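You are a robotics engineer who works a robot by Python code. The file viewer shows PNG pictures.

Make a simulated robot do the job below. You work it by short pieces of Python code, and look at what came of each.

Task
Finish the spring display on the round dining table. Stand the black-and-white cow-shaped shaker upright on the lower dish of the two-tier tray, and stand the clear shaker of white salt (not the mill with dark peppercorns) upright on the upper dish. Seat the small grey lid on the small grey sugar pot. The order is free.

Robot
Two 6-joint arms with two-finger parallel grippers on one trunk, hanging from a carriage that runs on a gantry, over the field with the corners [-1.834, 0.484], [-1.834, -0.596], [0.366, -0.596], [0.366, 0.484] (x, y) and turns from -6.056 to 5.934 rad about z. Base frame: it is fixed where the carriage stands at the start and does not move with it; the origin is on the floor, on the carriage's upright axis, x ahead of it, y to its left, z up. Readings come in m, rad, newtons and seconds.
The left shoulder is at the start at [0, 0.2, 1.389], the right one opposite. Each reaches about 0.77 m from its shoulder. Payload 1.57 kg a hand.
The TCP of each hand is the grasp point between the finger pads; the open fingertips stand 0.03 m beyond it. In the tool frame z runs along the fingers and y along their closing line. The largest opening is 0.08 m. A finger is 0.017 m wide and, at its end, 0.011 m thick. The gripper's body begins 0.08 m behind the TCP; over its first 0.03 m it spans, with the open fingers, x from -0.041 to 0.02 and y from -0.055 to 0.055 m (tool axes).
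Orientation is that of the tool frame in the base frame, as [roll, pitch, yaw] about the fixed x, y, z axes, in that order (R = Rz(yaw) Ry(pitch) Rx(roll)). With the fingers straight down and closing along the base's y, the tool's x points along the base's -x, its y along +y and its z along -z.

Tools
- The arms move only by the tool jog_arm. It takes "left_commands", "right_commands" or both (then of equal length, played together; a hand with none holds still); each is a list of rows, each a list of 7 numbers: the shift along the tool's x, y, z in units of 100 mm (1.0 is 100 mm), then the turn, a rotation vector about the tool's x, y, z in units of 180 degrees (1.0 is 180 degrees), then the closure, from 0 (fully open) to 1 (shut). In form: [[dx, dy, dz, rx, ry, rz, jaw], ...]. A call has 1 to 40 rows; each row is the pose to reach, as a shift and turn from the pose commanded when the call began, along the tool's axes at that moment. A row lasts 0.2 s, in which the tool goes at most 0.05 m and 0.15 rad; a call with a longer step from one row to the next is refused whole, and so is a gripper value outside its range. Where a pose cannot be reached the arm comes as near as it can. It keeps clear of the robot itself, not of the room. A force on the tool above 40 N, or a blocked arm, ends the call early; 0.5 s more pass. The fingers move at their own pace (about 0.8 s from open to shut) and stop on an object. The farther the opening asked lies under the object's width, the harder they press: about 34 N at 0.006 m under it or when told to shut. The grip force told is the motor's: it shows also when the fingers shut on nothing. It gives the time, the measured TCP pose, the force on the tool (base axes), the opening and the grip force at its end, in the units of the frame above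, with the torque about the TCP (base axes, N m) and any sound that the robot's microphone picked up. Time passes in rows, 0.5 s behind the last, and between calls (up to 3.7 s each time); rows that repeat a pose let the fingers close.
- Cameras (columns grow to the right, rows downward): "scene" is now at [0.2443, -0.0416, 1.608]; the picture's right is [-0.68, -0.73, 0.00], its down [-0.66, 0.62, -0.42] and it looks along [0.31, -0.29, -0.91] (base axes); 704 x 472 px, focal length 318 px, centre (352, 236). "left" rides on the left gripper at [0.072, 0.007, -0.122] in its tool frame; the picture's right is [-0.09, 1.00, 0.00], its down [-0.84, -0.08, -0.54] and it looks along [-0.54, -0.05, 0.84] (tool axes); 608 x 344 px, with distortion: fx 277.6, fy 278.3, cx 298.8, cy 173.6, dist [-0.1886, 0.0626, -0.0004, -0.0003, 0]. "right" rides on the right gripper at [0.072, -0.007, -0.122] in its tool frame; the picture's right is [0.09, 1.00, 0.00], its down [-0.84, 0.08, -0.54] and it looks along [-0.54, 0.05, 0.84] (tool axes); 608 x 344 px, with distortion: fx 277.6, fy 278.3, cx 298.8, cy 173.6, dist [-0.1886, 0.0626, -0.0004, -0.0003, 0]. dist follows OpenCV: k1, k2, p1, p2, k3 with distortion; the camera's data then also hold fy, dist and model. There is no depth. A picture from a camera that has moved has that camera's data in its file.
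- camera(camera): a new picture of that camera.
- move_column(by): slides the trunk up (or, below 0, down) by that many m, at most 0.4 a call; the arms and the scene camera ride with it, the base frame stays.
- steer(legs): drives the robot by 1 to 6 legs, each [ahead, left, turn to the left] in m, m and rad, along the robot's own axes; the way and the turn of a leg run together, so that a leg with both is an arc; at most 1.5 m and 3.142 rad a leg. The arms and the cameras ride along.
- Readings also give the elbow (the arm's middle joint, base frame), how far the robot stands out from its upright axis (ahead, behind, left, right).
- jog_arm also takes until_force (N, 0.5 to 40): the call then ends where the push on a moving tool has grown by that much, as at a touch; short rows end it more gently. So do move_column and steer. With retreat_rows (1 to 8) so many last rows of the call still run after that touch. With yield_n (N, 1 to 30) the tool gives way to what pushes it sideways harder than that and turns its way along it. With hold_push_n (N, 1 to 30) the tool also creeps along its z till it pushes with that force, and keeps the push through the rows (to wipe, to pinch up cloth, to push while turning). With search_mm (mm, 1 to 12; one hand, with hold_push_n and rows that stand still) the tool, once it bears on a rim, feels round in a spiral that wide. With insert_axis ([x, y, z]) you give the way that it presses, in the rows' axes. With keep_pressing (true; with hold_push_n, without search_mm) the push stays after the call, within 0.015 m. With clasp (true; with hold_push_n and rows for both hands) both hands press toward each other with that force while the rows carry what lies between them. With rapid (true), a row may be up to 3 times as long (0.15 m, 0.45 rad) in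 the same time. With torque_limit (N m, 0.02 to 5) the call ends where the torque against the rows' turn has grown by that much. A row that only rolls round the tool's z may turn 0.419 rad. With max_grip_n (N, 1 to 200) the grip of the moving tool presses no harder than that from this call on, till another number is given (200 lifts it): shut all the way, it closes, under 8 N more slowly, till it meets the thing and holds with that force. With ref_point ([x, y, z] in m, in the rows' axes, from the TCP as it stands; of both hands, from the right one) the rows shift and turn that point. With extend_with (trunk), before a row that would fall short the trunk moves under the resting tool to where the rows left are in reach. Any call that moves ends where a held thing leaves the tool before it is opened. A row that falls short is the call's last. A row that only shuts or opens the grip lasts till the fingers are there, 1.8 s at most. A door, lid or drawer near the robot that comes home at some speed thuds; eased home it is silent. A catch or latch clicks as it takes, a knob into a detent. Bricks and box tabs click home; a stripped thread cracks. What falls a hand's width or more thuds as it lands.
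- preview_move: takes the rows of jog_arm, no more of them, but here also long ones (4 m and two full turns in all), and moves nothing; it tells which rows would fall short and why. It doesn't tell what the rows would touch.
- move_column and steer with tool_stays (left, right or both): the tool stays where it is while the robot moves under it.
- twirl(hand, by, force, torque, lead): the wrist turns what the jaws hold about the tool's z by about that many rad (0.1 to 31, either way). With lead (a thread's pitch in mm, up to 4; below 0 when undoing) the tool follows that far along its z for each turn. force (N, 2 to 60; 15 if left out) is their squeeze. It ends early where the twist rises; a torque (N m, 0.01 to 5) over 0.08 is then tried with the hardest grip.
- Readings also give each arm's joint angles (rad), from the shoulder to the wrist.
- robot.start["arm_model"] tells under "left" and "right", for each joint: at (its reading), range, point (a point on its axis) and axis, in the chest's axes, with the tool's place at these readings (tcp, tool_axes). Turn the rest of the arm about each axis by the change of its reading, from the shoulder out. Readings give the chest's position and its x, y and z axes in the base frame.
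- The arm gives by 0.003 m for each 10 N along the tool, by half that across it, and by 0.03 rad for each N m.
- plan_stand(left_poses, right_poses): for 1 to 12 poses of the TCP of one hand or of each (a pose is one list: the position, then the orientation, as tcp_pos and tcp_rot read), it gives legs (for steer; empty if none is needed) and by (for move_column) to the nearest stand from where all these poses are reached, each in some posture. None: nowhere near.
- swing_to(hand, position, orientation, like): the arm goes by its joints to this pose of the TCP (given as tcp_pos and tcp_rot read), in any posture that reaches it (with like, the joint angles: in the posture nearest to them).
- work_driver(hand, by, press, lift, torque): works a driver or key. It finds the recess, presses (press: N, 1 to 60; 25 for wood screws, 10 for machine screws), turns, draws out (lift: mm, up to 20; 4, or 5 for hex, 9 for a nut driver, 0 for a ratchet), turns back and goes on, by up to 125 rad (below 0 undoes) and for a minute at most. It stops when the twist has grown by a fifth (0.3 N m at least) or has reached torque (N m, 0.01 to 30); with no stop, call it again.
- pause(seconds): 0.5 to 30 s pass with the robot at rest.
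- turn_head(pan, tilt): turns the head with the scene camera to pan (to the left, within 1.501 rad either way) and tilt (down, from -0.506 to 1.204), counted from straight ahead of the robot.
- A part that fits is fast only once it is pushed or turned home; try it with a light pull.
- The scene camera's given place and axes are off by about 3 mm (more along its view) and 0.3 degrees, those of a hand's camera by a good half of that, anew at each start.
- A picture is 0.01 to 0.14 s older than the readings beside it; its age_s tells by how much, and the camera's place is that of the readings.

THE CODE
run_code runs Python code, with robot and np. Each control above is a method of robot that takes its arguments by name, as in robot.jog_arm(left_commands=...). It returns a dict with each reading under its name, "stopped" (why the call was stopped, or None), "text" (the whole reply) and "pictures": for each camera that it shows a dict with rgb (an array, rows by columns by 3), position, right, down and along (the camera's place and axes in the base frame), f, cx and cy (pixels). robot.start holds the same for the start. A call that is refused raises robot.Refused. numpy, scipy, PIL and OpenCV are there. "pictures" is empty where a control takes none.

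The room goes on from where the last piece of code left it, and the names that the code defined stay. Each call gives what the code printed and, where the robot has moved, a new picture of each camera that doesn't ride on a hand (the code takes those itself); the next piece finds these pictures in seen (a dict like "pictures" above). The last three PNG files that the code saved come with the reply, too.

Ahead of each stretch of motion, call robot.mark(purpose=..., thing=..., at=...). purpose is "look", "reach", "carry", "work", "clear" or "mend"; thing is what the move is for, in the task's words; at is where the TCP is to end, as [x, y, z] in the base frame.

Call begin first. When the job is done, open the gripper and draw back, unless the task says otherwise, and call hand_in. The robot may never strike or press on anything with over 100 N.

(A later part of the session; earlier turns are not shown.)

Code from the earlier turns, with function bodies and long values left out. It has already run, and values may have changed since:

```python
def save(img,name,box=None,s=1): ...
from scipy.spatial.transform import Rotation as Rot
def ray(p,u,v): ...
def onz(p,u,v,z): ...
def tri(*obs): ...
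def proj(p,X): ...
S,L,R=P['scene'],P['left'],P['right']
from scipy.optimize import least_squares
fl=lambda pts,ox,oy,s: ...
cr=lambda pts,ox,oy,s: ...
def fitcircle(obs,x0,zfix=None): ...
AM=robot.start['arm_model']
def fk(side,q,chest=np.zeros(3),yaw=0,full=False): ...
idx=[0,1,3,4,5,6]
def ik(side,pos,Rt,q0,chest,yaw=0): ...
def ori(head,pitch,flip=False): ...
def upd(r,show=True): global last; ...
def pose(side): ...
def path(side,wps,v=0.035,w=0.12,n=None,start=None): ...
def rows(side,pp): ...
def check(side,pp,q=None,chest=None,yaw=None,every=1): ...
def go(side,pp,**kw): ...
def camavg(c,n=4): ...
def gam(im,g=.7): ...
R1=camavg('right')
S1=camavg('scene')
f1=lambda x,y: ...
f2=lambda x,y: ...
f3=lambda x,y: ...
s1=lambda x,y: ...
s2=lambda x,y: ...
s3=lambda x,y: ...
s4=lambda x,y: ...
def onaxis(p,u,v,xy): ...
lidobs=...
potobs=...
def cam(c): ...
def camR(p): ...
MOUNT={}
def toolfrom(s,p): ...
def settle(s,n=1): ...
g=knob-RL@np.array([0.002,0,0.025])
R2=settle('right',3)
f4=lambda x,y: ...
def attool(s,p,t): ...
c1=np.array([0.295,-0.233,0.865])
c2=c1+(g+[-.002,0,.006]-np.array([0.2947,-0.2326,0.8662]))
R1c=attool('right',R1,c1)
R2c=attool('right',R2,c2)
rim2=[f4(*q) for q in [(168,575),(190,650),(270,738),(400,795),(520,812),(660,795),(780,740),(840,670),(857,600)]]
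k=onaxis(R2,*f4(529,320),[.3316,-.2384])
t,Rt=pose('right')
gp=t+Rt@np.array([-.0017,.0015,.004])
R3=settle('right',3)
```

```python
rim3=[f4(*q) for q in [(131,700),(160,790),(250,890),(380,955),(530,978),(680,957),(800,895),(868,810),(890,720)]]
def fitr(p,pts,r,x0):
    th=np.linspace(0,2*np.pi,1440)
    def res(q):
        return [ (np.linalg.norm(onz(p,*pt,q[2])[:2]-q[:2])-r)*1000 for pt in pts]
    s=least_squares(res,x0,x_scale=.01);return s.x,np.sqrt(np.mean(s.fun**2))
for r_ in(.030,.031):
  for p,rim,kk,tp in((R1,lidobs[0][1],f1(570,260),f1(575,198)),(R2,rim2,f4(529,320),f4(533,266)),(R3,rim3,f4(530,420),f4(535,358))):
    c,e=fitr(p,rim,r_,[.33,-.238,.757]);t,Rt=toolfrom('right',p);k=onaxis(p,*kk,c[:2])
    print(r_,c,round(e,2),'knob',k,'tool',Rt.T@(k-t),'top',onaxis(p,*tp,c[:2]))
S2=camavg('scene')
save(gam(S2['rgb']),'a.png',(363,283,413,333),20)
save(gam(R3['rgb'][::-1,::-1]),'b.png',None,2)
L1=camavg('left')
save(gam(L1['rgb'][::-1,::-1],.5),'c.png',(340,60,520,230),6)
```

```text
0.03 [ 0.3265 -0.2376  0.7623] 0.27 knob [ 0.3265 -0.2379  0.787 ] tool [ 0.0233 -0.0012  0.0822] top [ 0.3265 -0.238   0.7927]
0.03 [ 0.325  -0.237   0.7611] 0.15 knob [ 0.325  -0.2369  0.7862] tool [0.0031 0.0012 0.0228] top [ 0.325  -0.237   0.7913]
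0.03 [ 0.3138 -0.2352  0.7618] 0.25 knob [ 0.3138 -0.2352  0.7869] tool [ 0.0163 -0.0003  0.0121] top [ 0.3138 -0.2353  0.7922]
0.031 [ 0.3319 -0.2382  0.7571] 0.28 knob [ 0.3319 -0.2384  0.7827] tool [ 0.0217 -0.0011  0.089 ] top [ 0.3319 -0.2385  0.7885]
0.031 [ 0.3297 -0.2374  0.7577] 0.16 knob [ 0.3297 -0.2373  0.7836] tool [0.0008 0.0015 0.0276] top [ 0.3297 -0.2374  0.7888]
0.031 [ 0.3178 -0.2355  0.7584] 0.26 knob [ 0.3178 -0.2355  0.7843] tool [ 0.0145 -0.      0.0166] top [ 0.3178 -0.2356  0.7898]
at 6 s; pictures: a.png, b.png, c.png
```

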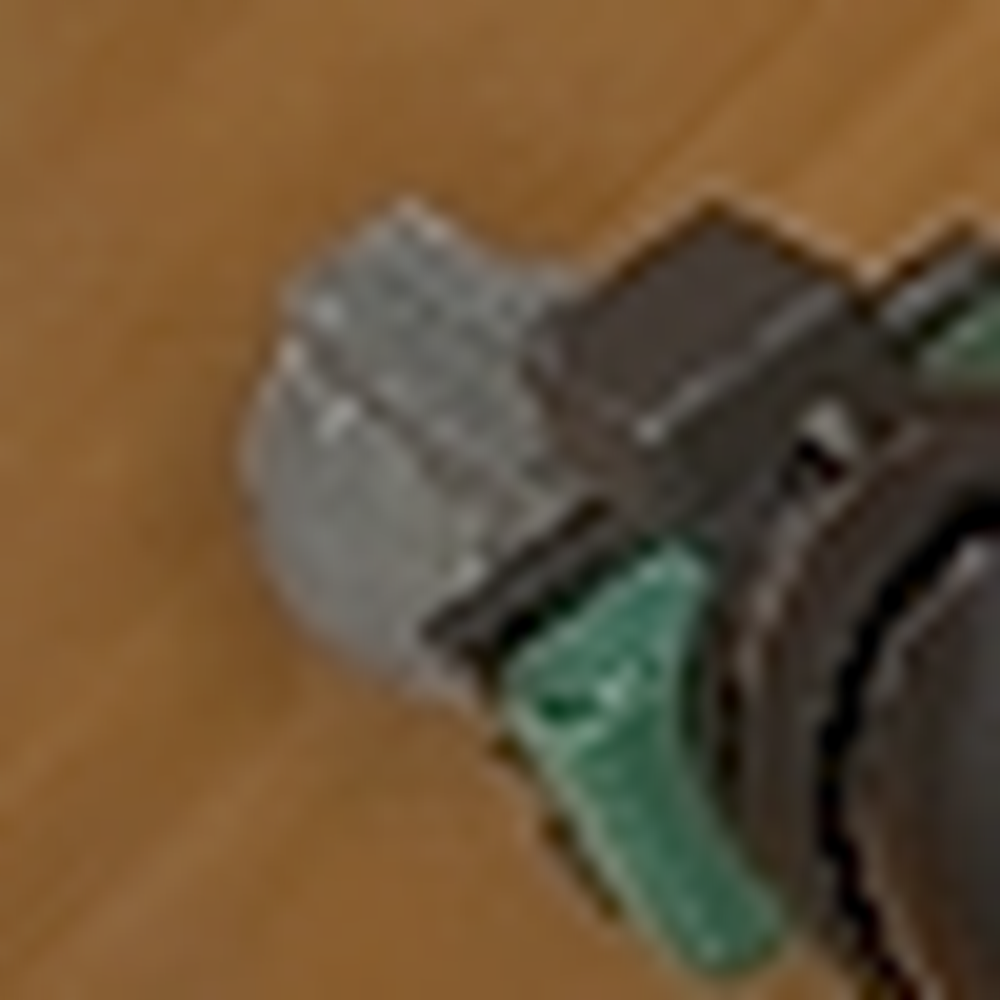

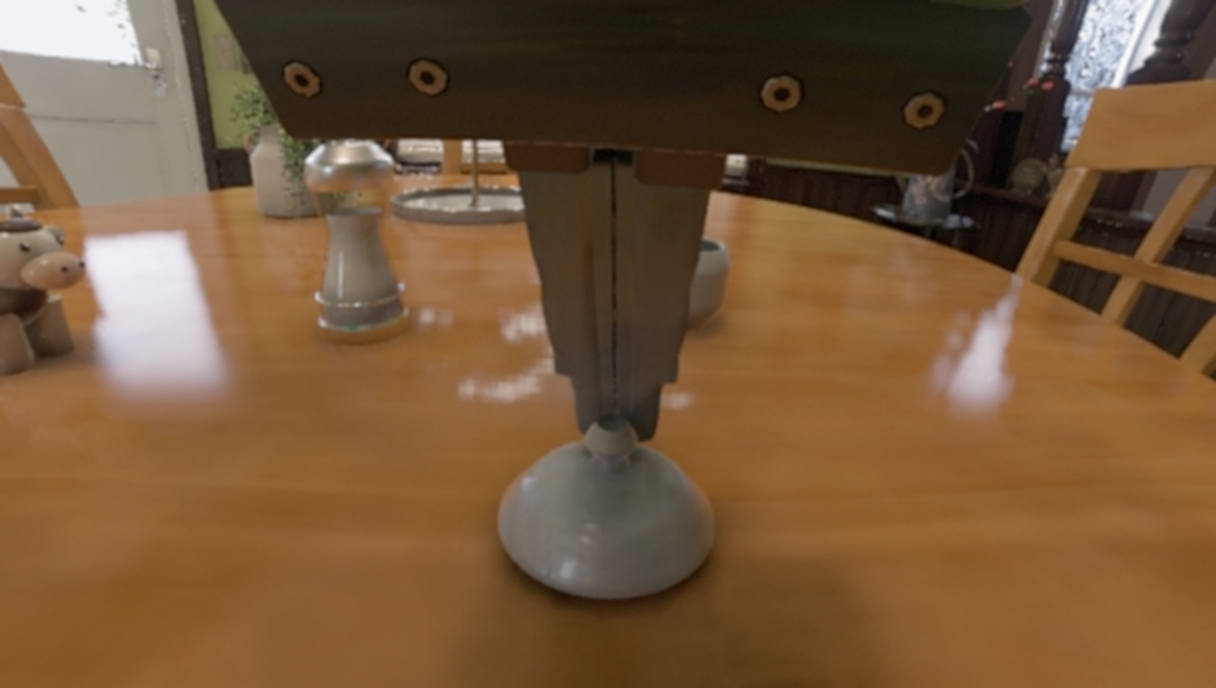

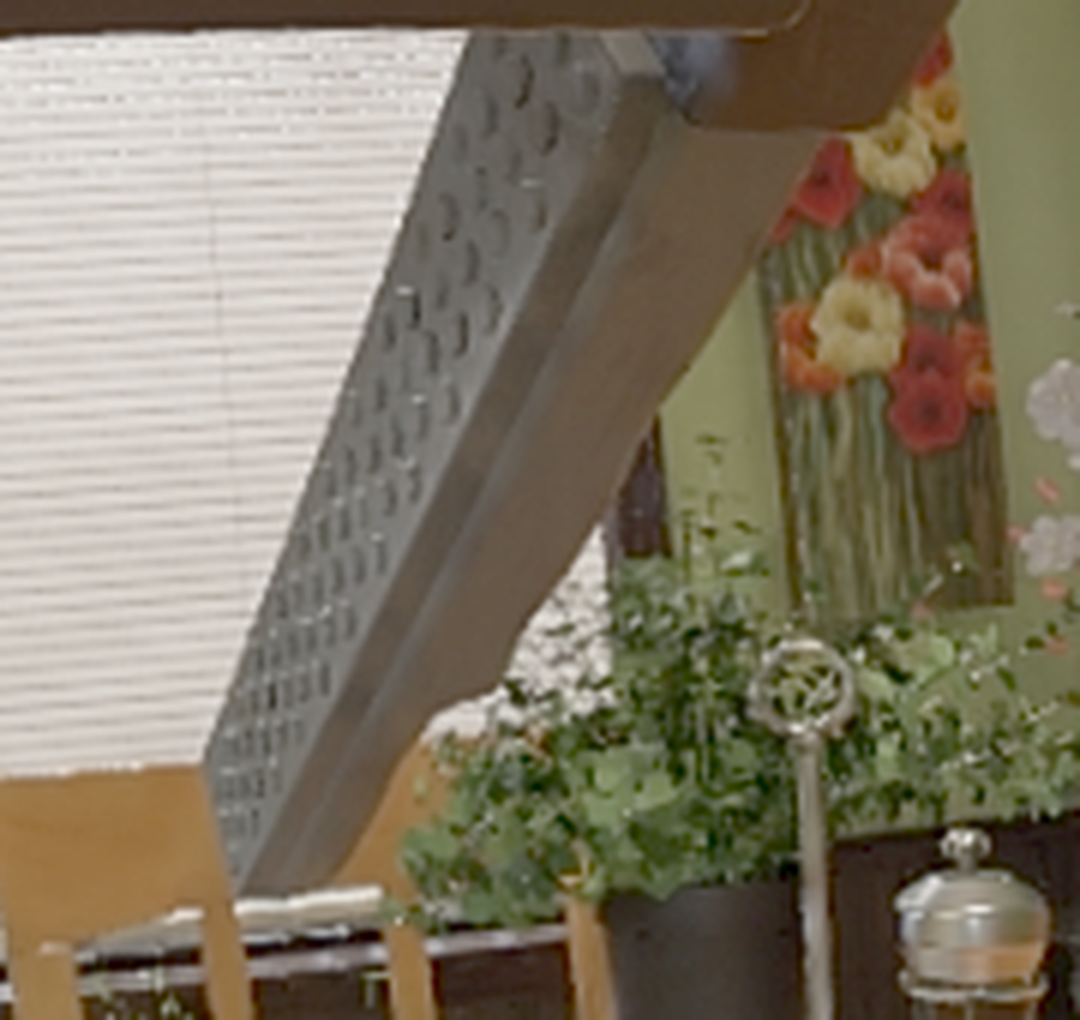

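```python
def knobin(p,rim,kk,r_=.0308):
    c,e=fitr(p,rim,r_,[.33,-.238,.757]);t,Rt=toolfrom('right',p);k=onaxis(p,*kk,c[:2]);print('rim',c,round(e,2),'knob',k,'tool',Rt.T@(k-t));return k
k=knobin(R3,rim3,f4(530,420))
t,Rt=pose('right')
RL=ori(-8,60)
g=k-RL@np.array([0.0,0,0.0265]);print(g)
pp=[(t+[.001,0,.001],Rt,.65),(t+[.001,0,.002],Rt,.65),(t+[.001,0,.002],Rt,.65),((t+g)/2+[0,0,.002],ori(-8,57.5),.65),(g,RL,.65)]
check('right',pp)
robot.mark(purpose='mend',thing='small grey lid',at=list(map(float,g)))
go('right',pp)
R4=settle('right',3)
save(gam(R4['rgb'][::-1,::-1]),'a.png',(230,160,390,310),7)
```

```text
rim [ 0.317  -0.2354  0.759 ] 0.26 knob [ 0.317  -0.2354  0.7848] tool [ 0.0149 -0.0001  0.0157]
[ 0.3039 -0.2336  0.8078]
0 [ 0.321 -0.236  0.807] q [ 0.1  -0.19  1.49 -0.04 -0.69  0.06] err 0.0000 elbow [-0.023 -0.197  1.086] wrist [ 0.193 -0.218  0.992]
1 [ 0.321 -0.236  0.808] q [ 0.1  -0.19  1.5  -0.04 -0.7   0.06] err 0.0000 elbow [-0.024 -0.197  1.086] wrist [ 0.193 -0.218  0.993]
2 [ 0.321 -0.236  0.808] q [ 0.1  -0.19  1.5  -0.04 -0.7   0.06] err 0.0000 elbow [-0.024 -0.197  1.086] wrist [ 0.193 -0.218  0.993]
3 [ 0.312 -0.235  0.809] q [ 0.1  -0.2   1.53 -0.03 -0.77  0.06] err 0.0000 elbow [-0.027 -0.197  1.086] wrist [ 0.192 -0.218  0.999]
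4 [ 0.304 -0.234  0.808] q [ 0.1  -0.2   1.56 -0.03 -0.83  0.06] err 0.0000 elbow [-0.029 -0.197  1.086] wrist [ 0.193 -0.218  1.003]
time: 7.8
right_tcp_pos: [0.3037, -0.2337, 0.8098]
right_tcp_rot: [-3.136, 0.523, 3.004]
right_ft_force: [0.4, 1.0, 0.5]
right_moment: [0.05, -0.03, -0.01]
right_opening: 0.0279
right_grasp_force: 0.0
right_joint angles: [0.089, -0.208, 0.0, 1.569, -0.042, -0.838, 0.07]
right_elbow: [-0.0311, -0.1985, 1.0859]
right joints allow a turn about the tool's z of: [2.793, -2.967]
trunk travel left (down, up): [-0.548, 0.088]
chest position: [-0.0002, 0.0001, 1.3898]
rest pose [ 0.3043 -0.2347  0.8089] [-3.1361  0.5237  3.0038]
at 8 s; pictures: scene, a.png
```

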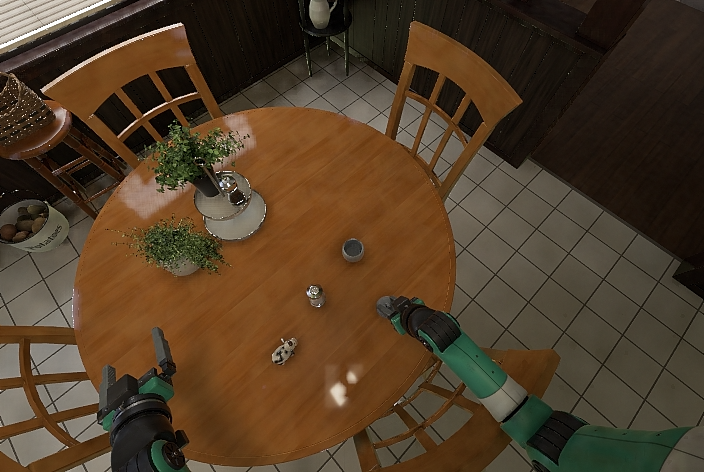

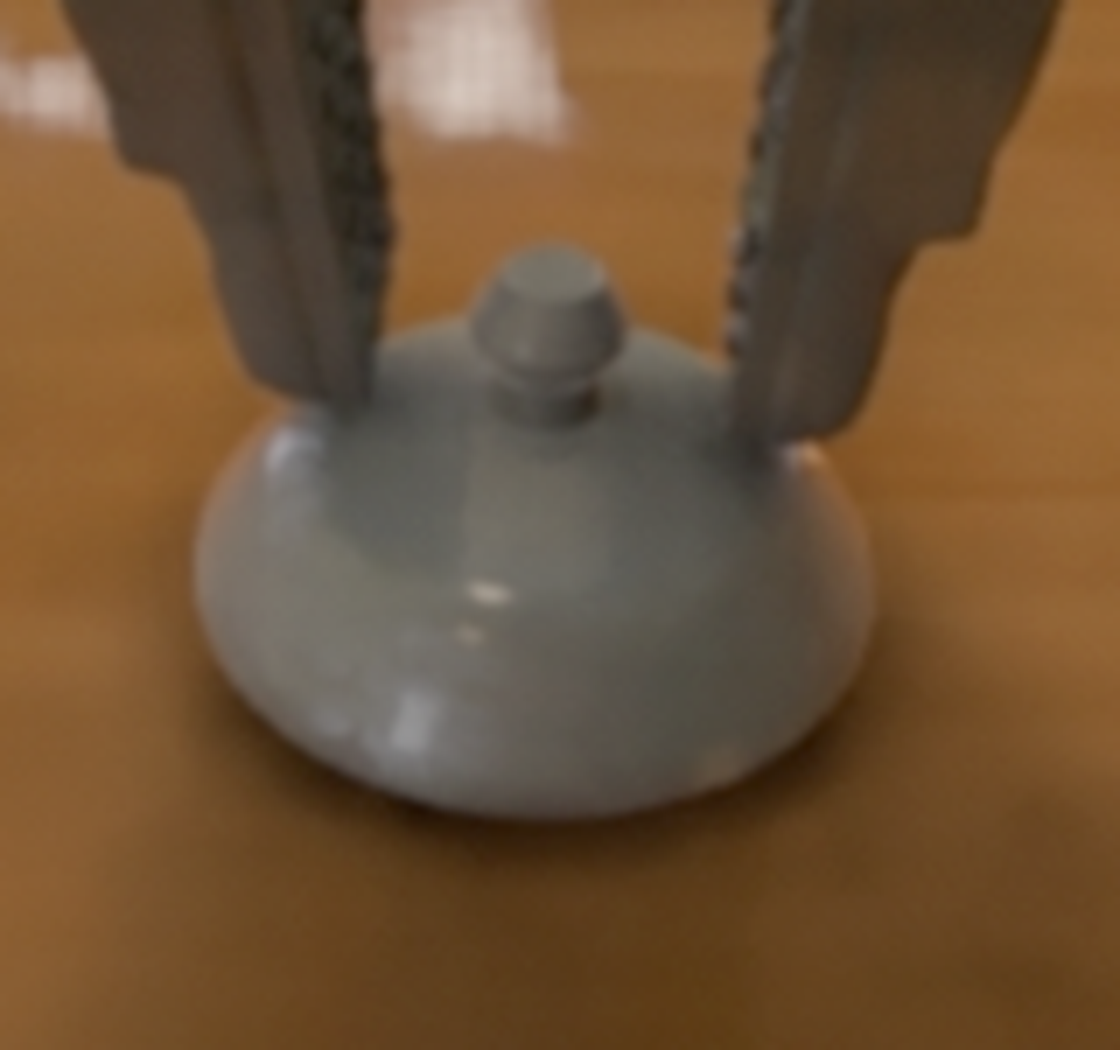

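```python
rim4=[f4(*q) for q in [(193,570),(215,650),(290,740),(410,802),(540,822),(670,803),(785,745),(852,670),(875,595)]]
k=knobin(R4,rim4,f4(549,329))
t,Rt=pose('right')
for q,y in [((372,405),.0155),((395,232),.0155),((735,432),-.0155)]:
    o,d=ray(R4,*f4(*q));o=Rt.T@(o-t);d=Rt.T@d;print(o+d*(0.03-o[2])/d[2])
# depth of the tip corners from the known openings
f5=lambda x,y:fl([(x,y)],210,165,6)[0]
dat=[(.0799,f5(170,290),f5(1012,360)),(.0448,f5(350,302),f5(835,347)),(.032,f4(348,400),f4(762,435)),(.0279,f4(372,405),f4(735,432))]
for z in(.024,.027,.03,.033):
    out=[]
    for op,a,b in dat:
        X=[]
        for q in(a,b):
            o,d=ray(R4,*q);o=Rt.T@(o-t);d=Rt.T@d;X.append(o+d*(z-o[2])/d[2])
        out.append(X[0][1]-X[1][1]-op)
    print(z,np.array(out),X)
```

```text
rim [ 0.3163 -0.2367  0.7591] 0.25 knob [ 0.3163 -0.2368  0.7845] tool [ 0.0017 -0.0003  0.0272]
[0.0089 0.014  0.03  ]
[-0.0077  0.0143  0.03  ]
[ 0.0084 -0.0166  0.03  ]
0.024 [0.0006 0.0013 0.0016 0.0015] [array([0.0113, 0.0132, 0.024 ]), array([ 0.0109, -0.0162,  0.024 ])]
0.027 [0.0023 0.0022 0.0023 0.0021] [array([0.0101, 0.0136, 0.027 ]), array([ 0.0097, -0.0164,  0.027 ])]
0.03 [0.0039 0.0032 0.003  0.0027] [array([0.0089, 0.014 , 0.03  ]), array([ 0.0084, -0.0166,  0.03  ])]
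0.033 [0.0056 0.0041 0.0037 0.0033] [array([0.0076, 0.0145, 0.033 ]), array([ 0.0072, -0.0168,  0.033 ])]
at 8 s; pictures: none, as the robot has not moved
```

```python
from scipy.ndimage import map_coordinates
img=(S['rgb'].astype(float)+robot.start['pictures']['scene']['rgb'])/2
lin=(img/255)**2.2
for nm,ch in(('blue',img[...,2]),('b-r',img[...,2]-img[...,0]),('lin blue',lin[...,2]),('lin b-r',lin[...,2]-lin[...,0])):
    c0=np.array(s1(405,403));pts=[]
    for a in np.linspace(0,2*np.pi,48,endpoint=False):
        if 5.0<a<6.0: continue
        rr=np.linspace(8,14,121);u=c0[0]+rr*np.cos(a);v=c0[1]+rr*np.sin(a)
        val=map_coordinates(ch,[v-.5,u-.5],order=3);m=(val[:15].mean()+val[-15:].mean())/2
        i=np.argmax(val<m);pts.append((u[i],v[i]))
    X=np.array([onz(S,*q,.762)[:2] for q in pts])
    s=least_squares(lambda q:np.linalg.norm(X-q[:2],axis=1)-q[2],[.33,-.238,.03]);print(nm,s.x,s.fun.std())
for r_ in(.029,.0295,.03): knobin(R4,rim4,f4(549,329),r_);knobin(R3,rim3,f4(530,420),r_)
```

```text
blue [ 0.3315 -0.2378  0.0286] 0.0012420029059765835
b-r [ 0.3315 -0.2375  0.0287] 0.0012050422734439321
lin blue [ 0.3315 -0.2374  0.0278] 0.0014014795716675145
lin b-r [ 0.3305 -0.2377  0.028 ] 0.0014403250810217576
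rim [ 0.3084 -0.236   0.7661] 0.24 knob [ 0.3084 -0.236   0.79  ] tool [ 0.0058 -0.0007  0.0185]
rim [ 0.3097 -0.2348  0.7652] 0.24 knob [ 0.3097 -0.2348  0.7895] tool [ 0.0182 -0.0005  0.0077]
rim [ 0.3106 -0.2362  0.7641] 0.24 knob [ 0.3106 -0.2363  0.7885] tool [ 0.0047 -0.0006  0.0209]
rim [ 0.3117 -0.235   0.7635] 0.25 knob [ 0.3117 -0.235   0.7882] tool [ 0.0173 -0.0004  0.0099]
rim [ 0.3128 -0.2364  0.7622] 0.25 knob [ 0.3127 -0.2365  0.7869] tool [ 0.0035 -0.0005  0.0234]
rim [ 0.3138 -0.2352  0.7618] 0.25 knob [ 0.3138 -0.2352  0.7869] tool [ 0.0163 -0.0003  0.0121]
at 8 s; pictures: none, as the robot has not moved
```

```python
t,Rt=pose('right');gp=t+Rt@np.array([.0027,.0005,-.001])
robot.mark(purpose='mend',thing='small grey lid',at=list(map(float,gp)))
go('right',[(gp,Rt,0.65),(gp,Rt,1.0),(gp,Rt,1.0)],max_grip_n=10)
R5=settle('right',3)
save(gam(R5['rgb'][::-1,::-1]),'a.png',(230,160,390,310),7)
```

```text
time: 9.8
right_tcp_pos: [0.3029, -0.2325, 0.8115]
right_tcp_rot: [-3.137, 0.529, 3.003]
right_ft_force: [0.1, 0.1, 3.7]
right_mean force: [0.31, -0.37, 4.24]
right_moment: [0.01, -0.02, -0.02]
right_opening: 0.0109
right_grasp_force: 6.3
right_joint angles: [0.087, -0.218, 0.0, 1.58, -0.042, -0.834, 0.072]
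right_elbow: [-0.0354, -0.1972, 1.0881]
right joints allow a turn about the tool's z of: [2.793, -2.967]
trunk travel left (down, up): [-0.548, 0.088]
chest position: [0.0, -0.0, 1.3898]
rest pose [ 0.3023 -0.2329  0.8092] [-3.138   0.5288  3.0054]
at 10 s; pictures: scene, a.png
```

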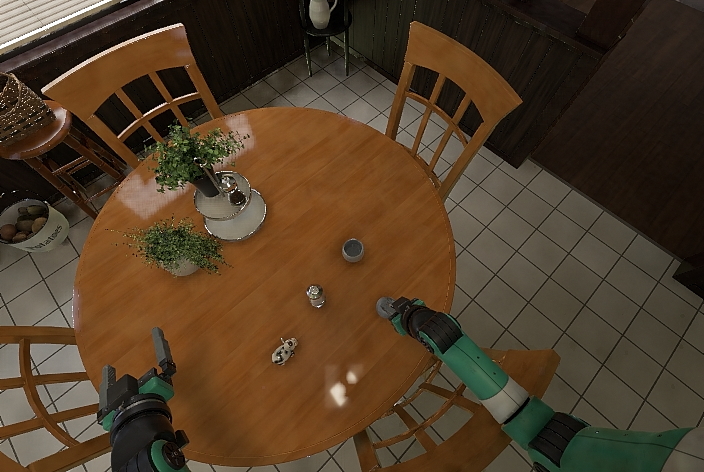

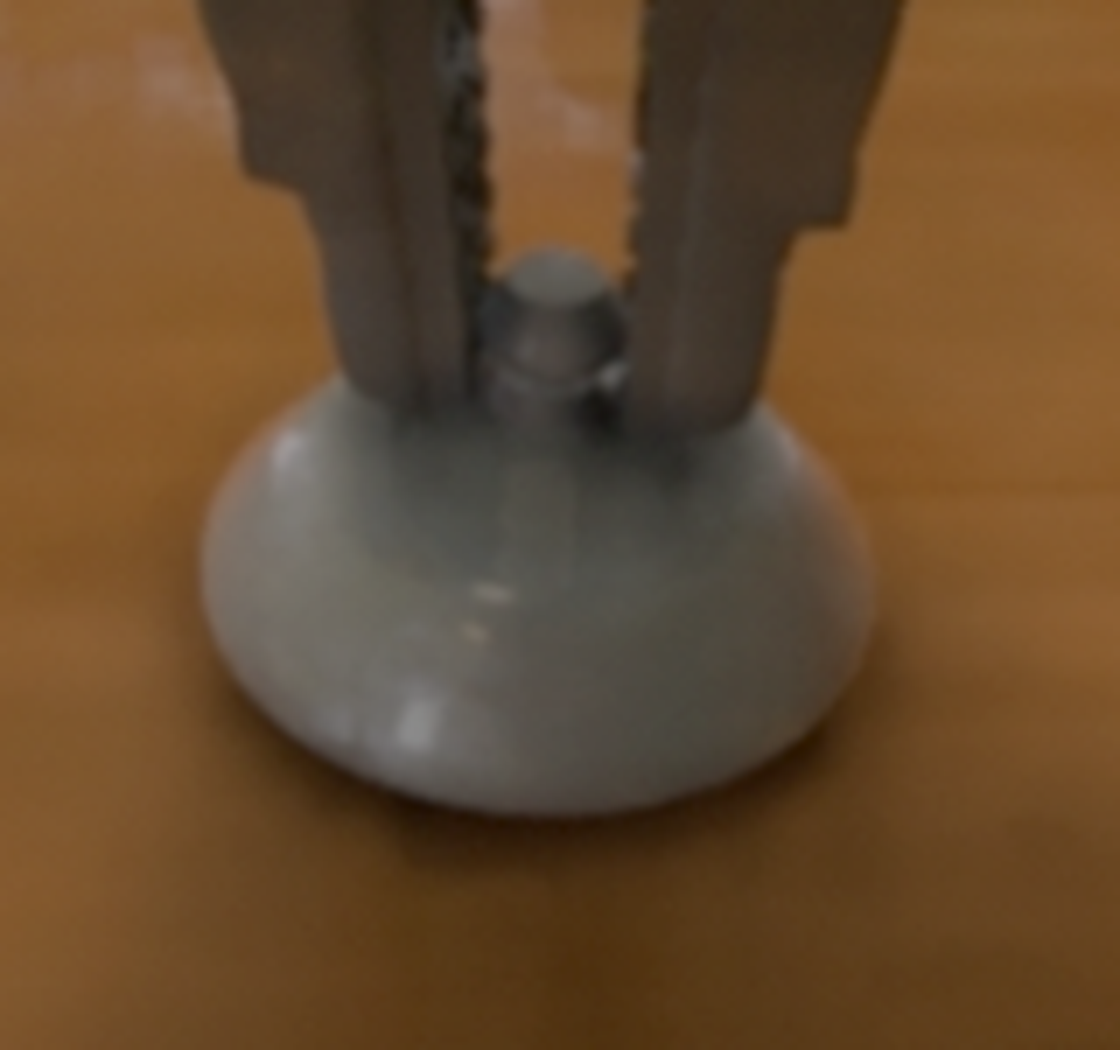

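```python
rim5=[f4(*q) for q in [(199,565),(221,645),(296,735),(415,797),(543,817),(670,799),(785,743),(852,668),(875,592)]]
c5,e=fitr(R5,rim5,.0292,[.31,-.236,.76]);t,Rt=pose('right');lid_t=Rt.T@(c5-t);print(c5,e,lid_t)
for z in (.80,.805,.81):
    print(z,fitcircle(potobs[:1],[.49,-.27,z,.025],z),fitcircle(potobs[1:],[.49,-.27,z,.025],z))
pot=np.array([0.482,-0.2775,0.8045])
hov=pot+[0,0,.022]-RL@lid_t;print(hov)
pp=path('right',[(t+[.004,-.001,.025],RL,1),((t+hov)/2*[1,1,0]+[0,0,hov[2]-.004],ori(-8,58),1),(hov,ori(-8,59),1)],v=.022)
check('right',pp);print(robot.preview_move(right_commands=rows('right',pp))['text'])
```

```text
[ 0.3087 -0.2347  0.7646] 0.24199234452516655 [ 0.0168 -0.0007  0.0418]
0.8 (array([ 0.4951, -0.2803,  0.7962,  0.0257]), np.float64(0.19)) (array([ 0.4911, -0.2774,  0.8017,  0.0248]), np.float64(0.12))
0.805 (array([ 0.481 , -0.2778,  0.7597,  0.0246]), np.float64(0.19)) (array([ 0.4896, -0.2759,  0.805 ,  0.0247]), np.float64(0.12))
0.81 (array([ 0.467 , -0.2753,  0.8093,  0.0235]), np.float64(0.19)) (array([ 0.4881, -0.2744,  0.81  ,  0.0245]), np.float64(0.12))
[ 0.4758 -0.2759  0.8711]
0 [ 0.303 -0.233  0.816] q [ 0.09 -0.22  1.6  -0.03 -0.86  0.06] err 0.0000 elbow [-0.033 -0.197  1.087] wrist [ 0.191 -0.217  1.01 ]
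1 [ 0.304 -0.233  0.828] q [ 0.09 -0.22  1.66 -0.03 -0.91  0.06] err 0.0000 elbow [-0.035 -0.196  1.087] wrist [ 0.193 -0.218  1.023]
2 [ 0.31  -0.235  0.839] q [ 0.1  -0.22  1.7  -0.03 -0.96  0.05] err 0.0005 elbow [-0.033 -0.196  1.087] wrist [ 0.198 -0.219  1.034]
3 [ 0.323 -0.238  0.849] q [ 0.11 -0.19  1.7  -0.02 -0.96  0.04] err 0.0045 elbow [-0.025 -0.197  1.086] wrist [ 0.206 -0.222  1.039]
4 [ 0.343 -0.243  0.857] q [ 0.12 -0.14  1.68 -0.01 -0.96  0.02] err 0.0070 elbow [-0.01  -0.198  1.085] wrist [ 0.222 -0.226  1.043]
5 [ 0.365 -0.248  0.863] q [ 0.13 -0.08  1.63 -0.01 -0.96  0.01] err 0.0081 elbow [ 0.009 -0.201  1.085] wrist [ 0.241 -0.231  1.046]
6 [ 0.385 -0.253  0.867] q [ 0.14 -0.01  1.57 -0.   -0.96  0.  ] err 0.0082 elbow [ 0.029 -0.204  1.087] wrist [ 0.261 -0.236  1.049]
7 [ 0.404 -0.258  0.868] q [ 0.15  0.05  1.5   0.   -0.96 -0.01] err 0.0078 elbow [ 0.048 -0.207  1.089] wrist [ 0.28  -0.241  1.051]
8 [ 0.422 -0.263  0.869] q [ 0.15  0.12  1.42  0.01 -0.96 -0.01] err 0.0067 elbow [ 0.069 -0.21   1.093] wrist [ 0.3   -0.245  1.054]
9 [ 0.441 -0.267  0.87 ] q [ 0.16  0.2   1.34  0.01 -0.96 -0.02] err 0.0048 elbow [ 0.091 -0.214  1.099] wrist [ 0.322 -0.25   1.057]
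10 [ 0.458 -0.272  0.871] q [ 0.16  0.27  1.25  0.01 -0.96 -0.03] err 0.0022 elbow [ 0.111 -0.218  1.107] wrist [ 0.341 -0.255  1.061]
11 [ 0.47  -0.274  0.871] q [ 0.16  0.32  1.18  0.02 -0.96 -0.03] err 0.0000 elbow [ 0.126 -0.22   1.113] wrist [ 0.355 -0.258  1.064]
12 [ 0.476 -0.276  0.871] q [ 0.17  0.35  1.14  0.02 -0.95 -0.03] err 0.0000 elbow [ 0.133 -0.222  1.116] wrist [ 0.361 -0.26   1.064]
right hand would fall short: row 4, 5, 6, 7, 8, 9, 10, 11 (row 4: joint 5 at its end (1 is at the shoulder); short by 0.017 m and 0.0 rad; another posture of the arm reaches the last pose; with extend_with the robot looks for a place from which the rows are in reach)
at 10 s; pictures: scene
```

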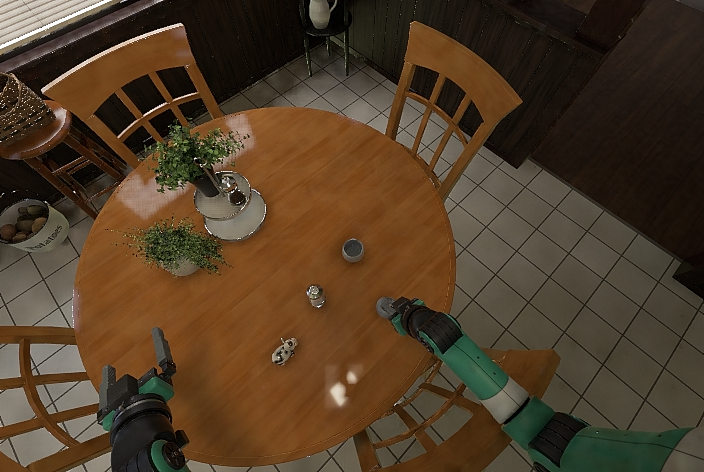

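```python
pp=path('right',[(t+[.006,-.001,.025],ori(-8,58.5),1),((t+hov)/2*[1,1,0]+[0,0,hov[2]-.004],ori(-8,55),1),(hov+[-.001,0,0],ori(-8,58),1)],v=.022)
pv=robot.preview_move(right_commands=rows('right',pp))['text'];print(pv)
if 'fall short' not in pv:
    robot.mark(purpose='carry',thing='small grey lid',at=list(map(float,hov-[0,0,.022])))
    go('right',pp)
    R6=settle('right',3);S3=camavg('scene')
    save(gam(R6['rgb'][::-1,::-1]),'a.png',(230,180,390,344),7)
    save(gam(S3['rgb']),'b.png',(328,222,378,272),20)
```

```text
every row is in reach
time: 12.8
right_tcp_pos: [0.4728, -0.2777, 0.8691]
right_tcp_rot: [-3.139, 0.556, 3.002]
right_ft_force: [-0.1, -0.1, 1.0]
right_moment: [0.01, -0.03, 0.01]
right_opening: 0.0109
right_grasp_force: 6.0
right_joint angles: [0.168, 0.326, 0.0, 1.166, 0.014, -0.935, -0.031]
right_elbow: [0.1271, -0.221, 1.1123]
right joints allow a turn about the tool's z of: [2.967, -2.967]
trunk travel left (down, up): [-0.548, 0.088]
chest position: [-0.0002, 0.0001, 1.3898]
rest pose [ 0.473  -0.2771  0.8687] [-3.1412  0.5547  2.9997]
at 13 s; pictures: scene, a.png, b.png
```

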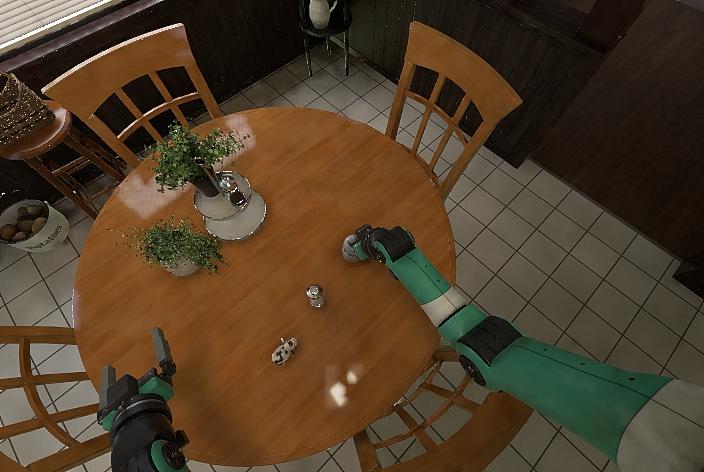

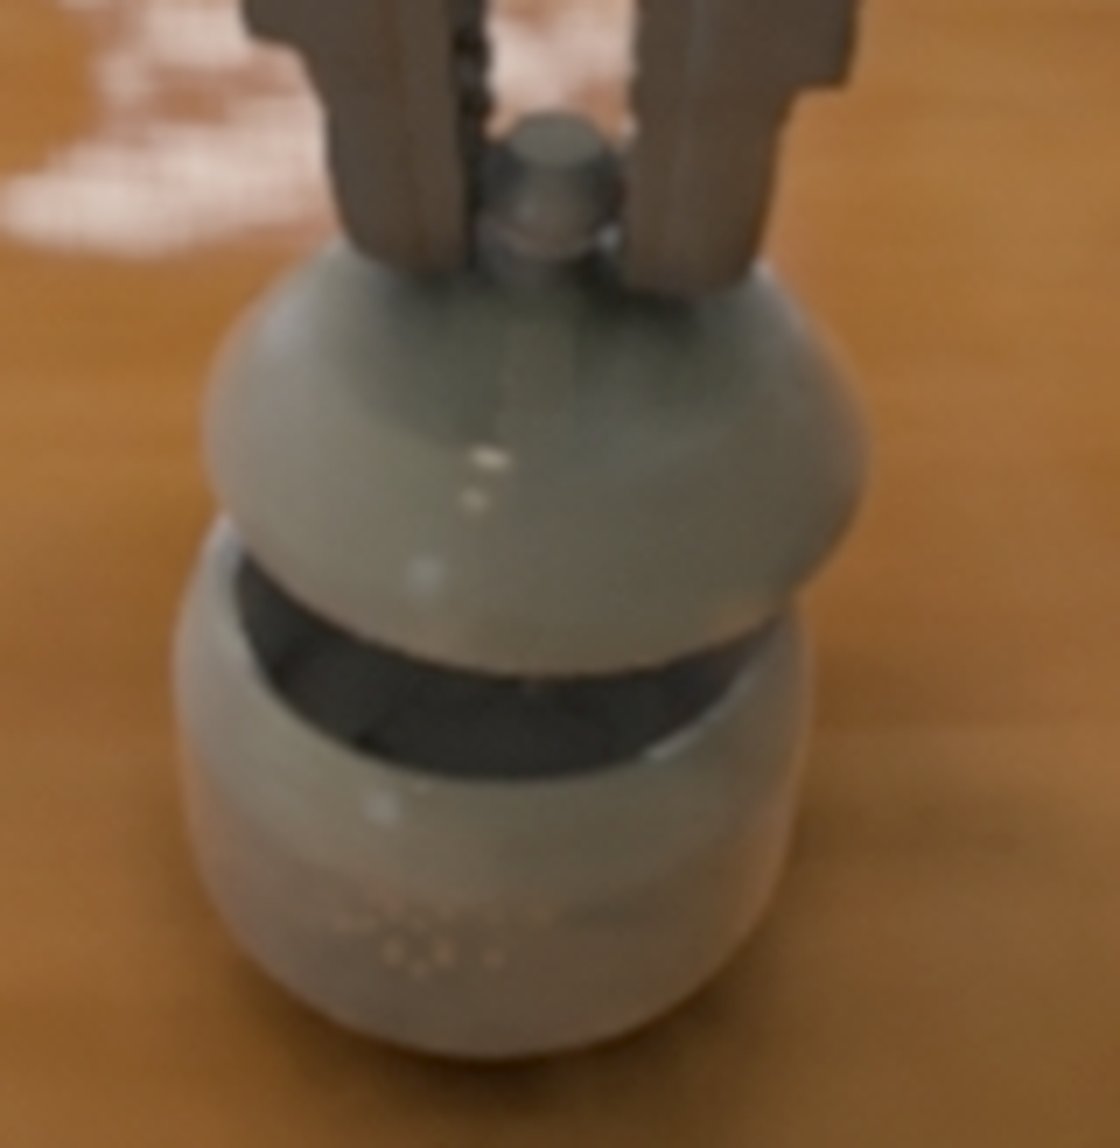

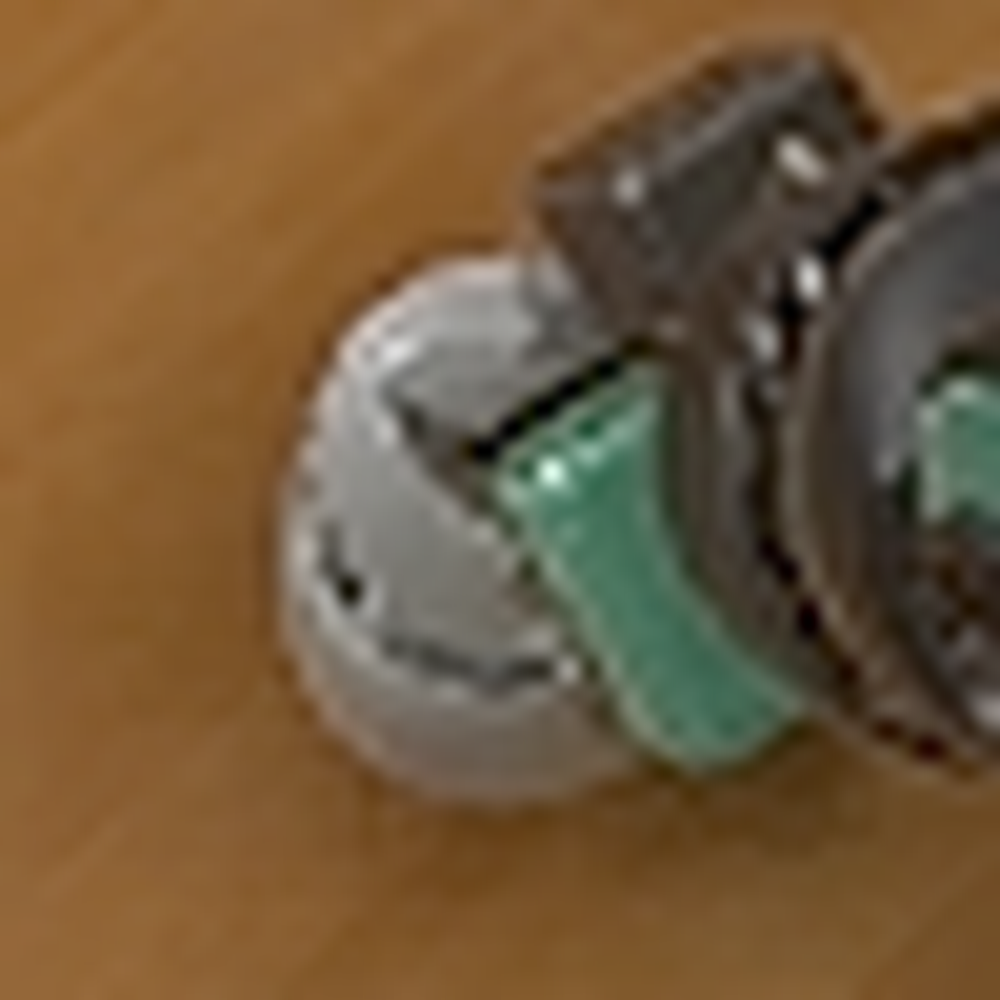

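```python
f6=lambda x,y:fl([(x,y)],230,180,7)[0]; s6=lambda x,y:cr([(x,y)],328,222,20)[0]
rim6=[f6(*q) for q in [(202,425),(222,503),(296,593),(415,657),(543,678),(670,660),(785,603),(850,528),(872,452)]]
pr6=[f6(*q) for q in [(235,590),(250,645),(285,700),(350,745),(420,771),(500,781),(590,770),(650,748),(720,703),(760,655)]]
t,Rt=pose('right')
print('lid',fitr(R6,rim6,.0292,[.48,-.277,.82]),t+Rt@lid_t)
print('pot R1+R6',fitcircle([potobs[0],(R6,pr6)],[.48,-.277,.805,.025]))
print('pot R6 r=.0247',fitr(R6,pr6,.0247,[.48,-.277,.805]))
ls=[s6(*q) for q in [(490,258),(400,285),(335,360),(312,450),(335,540),(420,630),(500,655)]]
for z in(.822,.826): print('scene lid',fitcircle([(S3,ls)],[.49,-.27,z,.029],z))
print('scene pot',fitcircle([(S3,potobs[1][1])],[.49,-.27,.805,.025],.805), S3['position'],S1['position'])
```

```text
lid (array([ 0.4815, -0.279 ,  0.8226]), np.float64(0.3266260730354867)) [ 0.4805 -0.2789  0.8244]
pot R1+R6 (array([ 0.4818, -0.2767,  0.8048,  0.0248]), np.float64(0.46))
pot R6 r=.0247 (array([ 0.4809, -0.2765,  0.8059]), np.float64(0.20652365915019258))
scene lid (array([ 0.4889, -0.2812,  0.9   ,  0.0298]), np.float64(0.13))
scene lid (array([ 0.4877, -0.28  ,  0.826 ,  0.0297]), np.float64(0.13))
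scene pot (array([ 0.4896, -0.2759,  0.805 ,  0.0247]), np.float64(0.12)) [ 0.2443 -0.0416  1.608 ] [ 0.2443 -0.0416  1.6079]
at 13 s; pictures: none, as the robot has not moved
```

```python
t,Rt=pose('right');lc=t+Rt@lid_t
Rlev=toolfrom('right',R5)[1]
pp=[]
for i,dz in enumerate([.003,.007,.011,.014,.016,.018,.020,.022,.024,.026]):
    a=min(1,(i+1)/2);b=min(1,(i+1)/4)
    Ri=Rt@Rot.from_rotvec(b*Rot.from_matrix(Rt.T@Rlev).as_rotvec()).as_matrix()
    pp.append((lc+a*np.array([.0005,.0028,0])-[0,0,dz]-Ri@lid_t,Ri,1))
pv=robot.preview_move(right_commands=rows('right',pp))['text'];print(pv)
if 'fall short' not in pv:
    robot.mark(purpose='carry',thing='small grey lid',at=list(map(float,pp[6][0])))
    go('right',pp,until_force=3)
    R7=settle('right',3);S4=camavg('scene')
    save(gam(R7['rgb'][::-1,::-1]),'a.png',(230,180,390,344),7)
    save(gam(S4['rgb']),'b.png',(328,222,378,272),20)
```

```text
every row is in reach
time: 15.2
right_tcp_pos: [0.4759, -0.275, 0.8488]
right_tcp_rot: [-3.139, 0.529, 3.001]
right_ft_force: [0.1, -1.2, 0.0]
right_moment: [-0.01, -0.02, 0.0]
right_opening: 0.0109
right_grasp_force: 6.3
right_joint angles: [0.159, 0.379, 0.0, 1.005, 0.009, -0.857, -0.023]
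right_elbow: [0.1398, -0.2222, 1.1219]
right joints allow a turn about the tool's z of: [2.967, -2.967]
trunk travel left (down, up): [-0.548, 0.088]
chest position: [-0.0002, 0.0001, 1.3898]
stopped in row 10 (right hand): the force on the tool changed by as much as was asked; the commanded pose now lies on the row's line, as far along as the tool got
rest pose [ 0.4755 -0.2744  0.849 ] [-3.141   0.5274  3.0006]
at 15 s; pictures: scene, a.png, b.png
```

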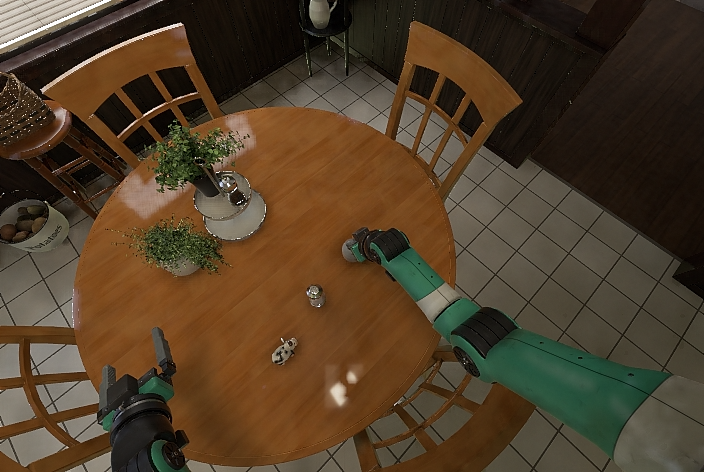

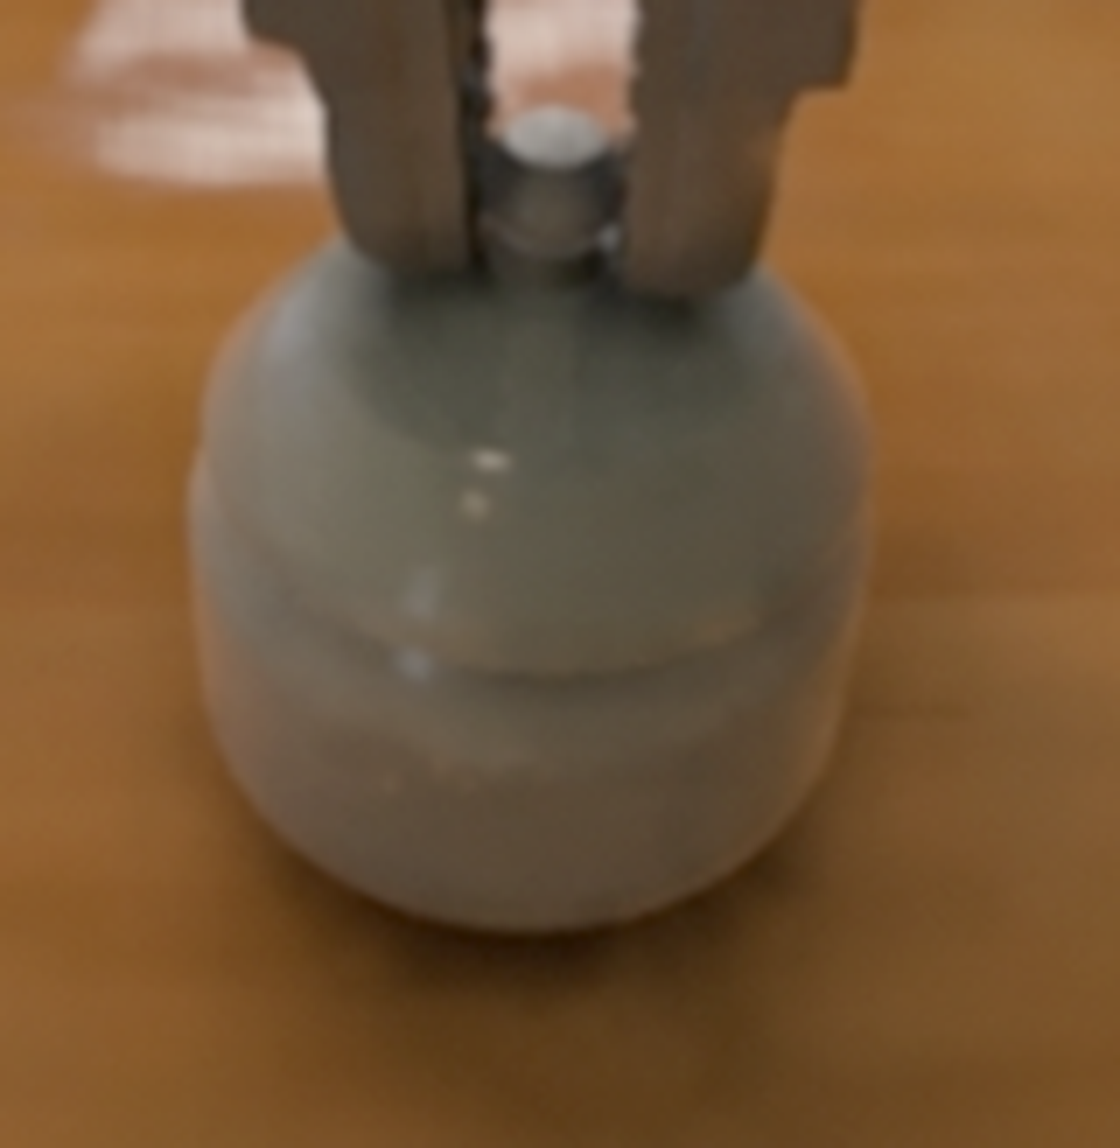

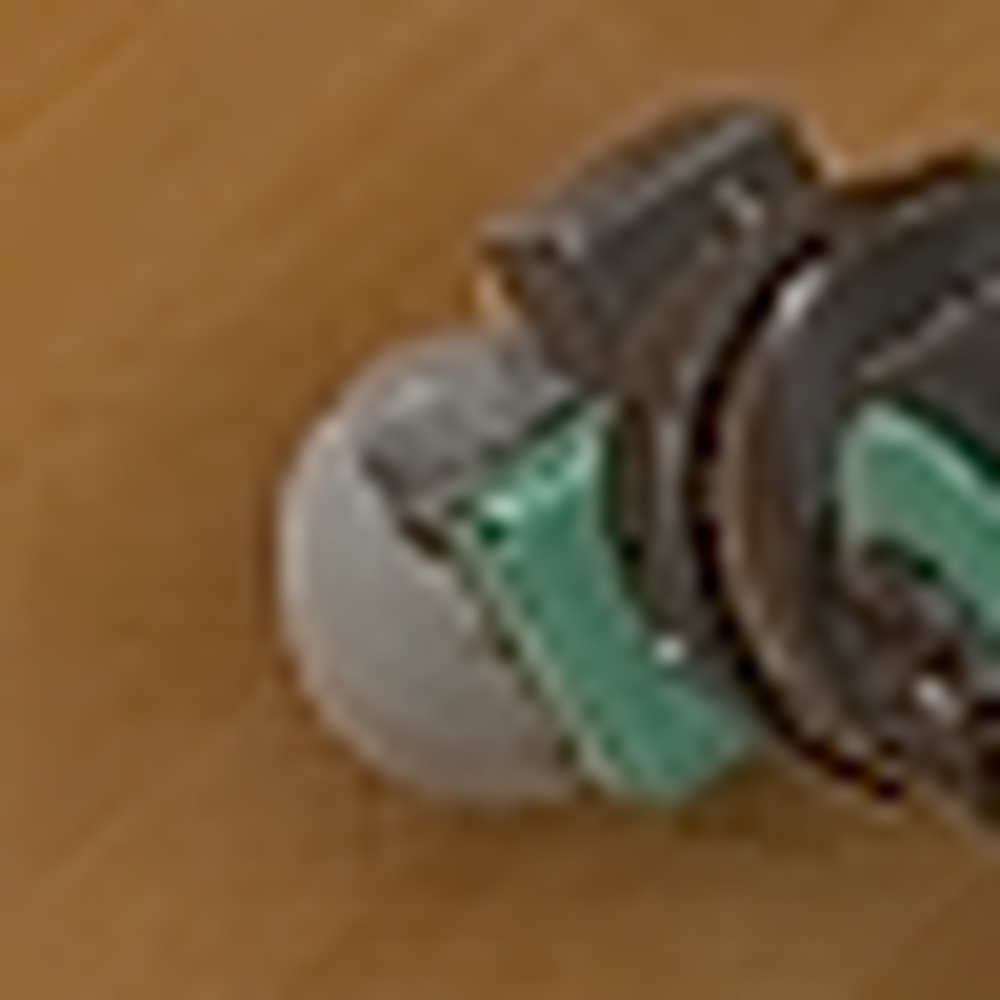

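```python
import itertools,time
# analytic IK
def aik(side,pos,Rt,chest,yaw):
    m=AM[side];C=Rot.from_euler('z',yaw).as_matrix();sg=1 if side=='left' else -1
    sh=np.array(m['point'][1]);el=np.array(m['point'][3]);wr=np.array(m['point'][5]);Lt=np.linalg.norm(np.array(m['tcp'])-wr)
    Rc=C.T@Rt;w=C.T@(pos-chest)-Lt*Rc[:,2]-sh
    a=np.linalg.norm(el-sh);b=np.linalg.norm(wr-el);d=np.linalg.norm(w)
    if d>a+b-.002: return []
    q0=np.arctan2(w[1],w[0]);ph=np.arctan2(w[2],np.hypot(w[0],w[1]))
    ua=ph-np.arccos((a*a+d*d-b*b)/(2*a*d));fa=ph+np.arccos((b*b+d*d-a*a)/(2*b*d))
    d1=ua-np.arctan2((el-sh)[2],(el-sh)[0]);d2=fa-np.arctan2((wr-el)[2],(wr-el)[0])
    f=np.arctan2(.3834,.9236)+d2
    Fm=Rot.from_euler('ZY',[q0,-f]).as_matrix()
    M=Fm.T@np.c_[Rc[:,2],Rc[:,1],-Rc[:,0]]
    e=Rot.from_matrix(M).as_euler('XYX');out=[]
    wrap=lambda x:(x+np.pi)%(2*np.pi)-np.pi
    for r1,p_,r2 in(e,(wrap(e[0]+np.pi),-e[1],wrap(e[2]+np.pi))):
        out.append(np.array([sg*q0,m['at'][1]+d1,0,m['at'][3]+d2-d1,-sg*r1,-p_,-sg*r2]))
    return out
qq=np.array([.3,.4,0,1.2,.7,-.5,.4]);print(aik('left',*fk('left',qq),np.zeros(3),0),aik('right',*fk('right',qq),np.zeros(3),0)[0])
def interp(keys,n=4):
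    out=[]
    for a,b in zip(keys[:-1],keys[1:]):
        for s in np.linspace(0,1,n,endpoint=False):
            k=(1-s)*np.array(a)+s*np.array(b);out.append((k[:3],ori(k[3],k[4])))
    out.append((np.array(keys[-1][:3]),ori(*keys[-1][3:])));return out
keys=[(.40,.10,.84,-90,30),(.40,.043,.803,-90,30),(.55,0,.85,-50,30),(.67,-.105,.825,-15,30),(.766,-.126,.806,-15,30),(.66,-.10,.84,-15,30),(.52,-.05,.93,-35,40),(.42,-.085,.90,-45,45),(.445,-.11,.85,-45,45),(.70,-.04,1.0,-45,45),(.795,-.06,.985,-45,45),(.795,-.06,.955,-45,45),(.74,-.01,1.03,-45,45)]
seq=interp(keys,2)
rg=np.array(AM['left']['range'])
res=[];t0=time.time()
for sx,sy,sz in itertools.product(np.arange(.15,.37,.035),np.arange(-.15,.25,.05),np.arange(1.19,1.40,.04)):
    ch=np.array([sx,sy-.2,sz]);Q=[]
    for p,Rr in seq:
        s=aik('left',p,Rr,ch,0)
        if not s: break
        Q.append(s[1])
    else:
        Q=np.array(Q);mar=np.minimum(Q-rg[:,0],rg[:,1]-Q)[:,idx].min()
        res.append((round(np.abs(np.diff(Q,axis=0)).sum(),2),round(mar,2),round(Q[:,5].min(),2),round(np.abs(np.diff(Q,axis=0)).max(),2),ch.round(3),Q))
print(len(res),time.time()-t0)
for r_ in sorted([r for r in res if r[1]>0],key=lambda r:r[0])[:15]: print(r_[:5])
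```

```text
[array([ 0.3   ,  0.4   ,  0.    ,  1.1999,  0.7   , -0.4999,  0.4   ]), array([ 0.3   ,  0.4   ,  0.    ,  1.1999, -2.4416,  0.4999, -2.7416])] [ 0.2998  0.3999  0.      1.2001  0.7016 -0.4988  0.3982]
162 0.5691356658935547
at 15 s; pictures: none, as the robot has not moved
```

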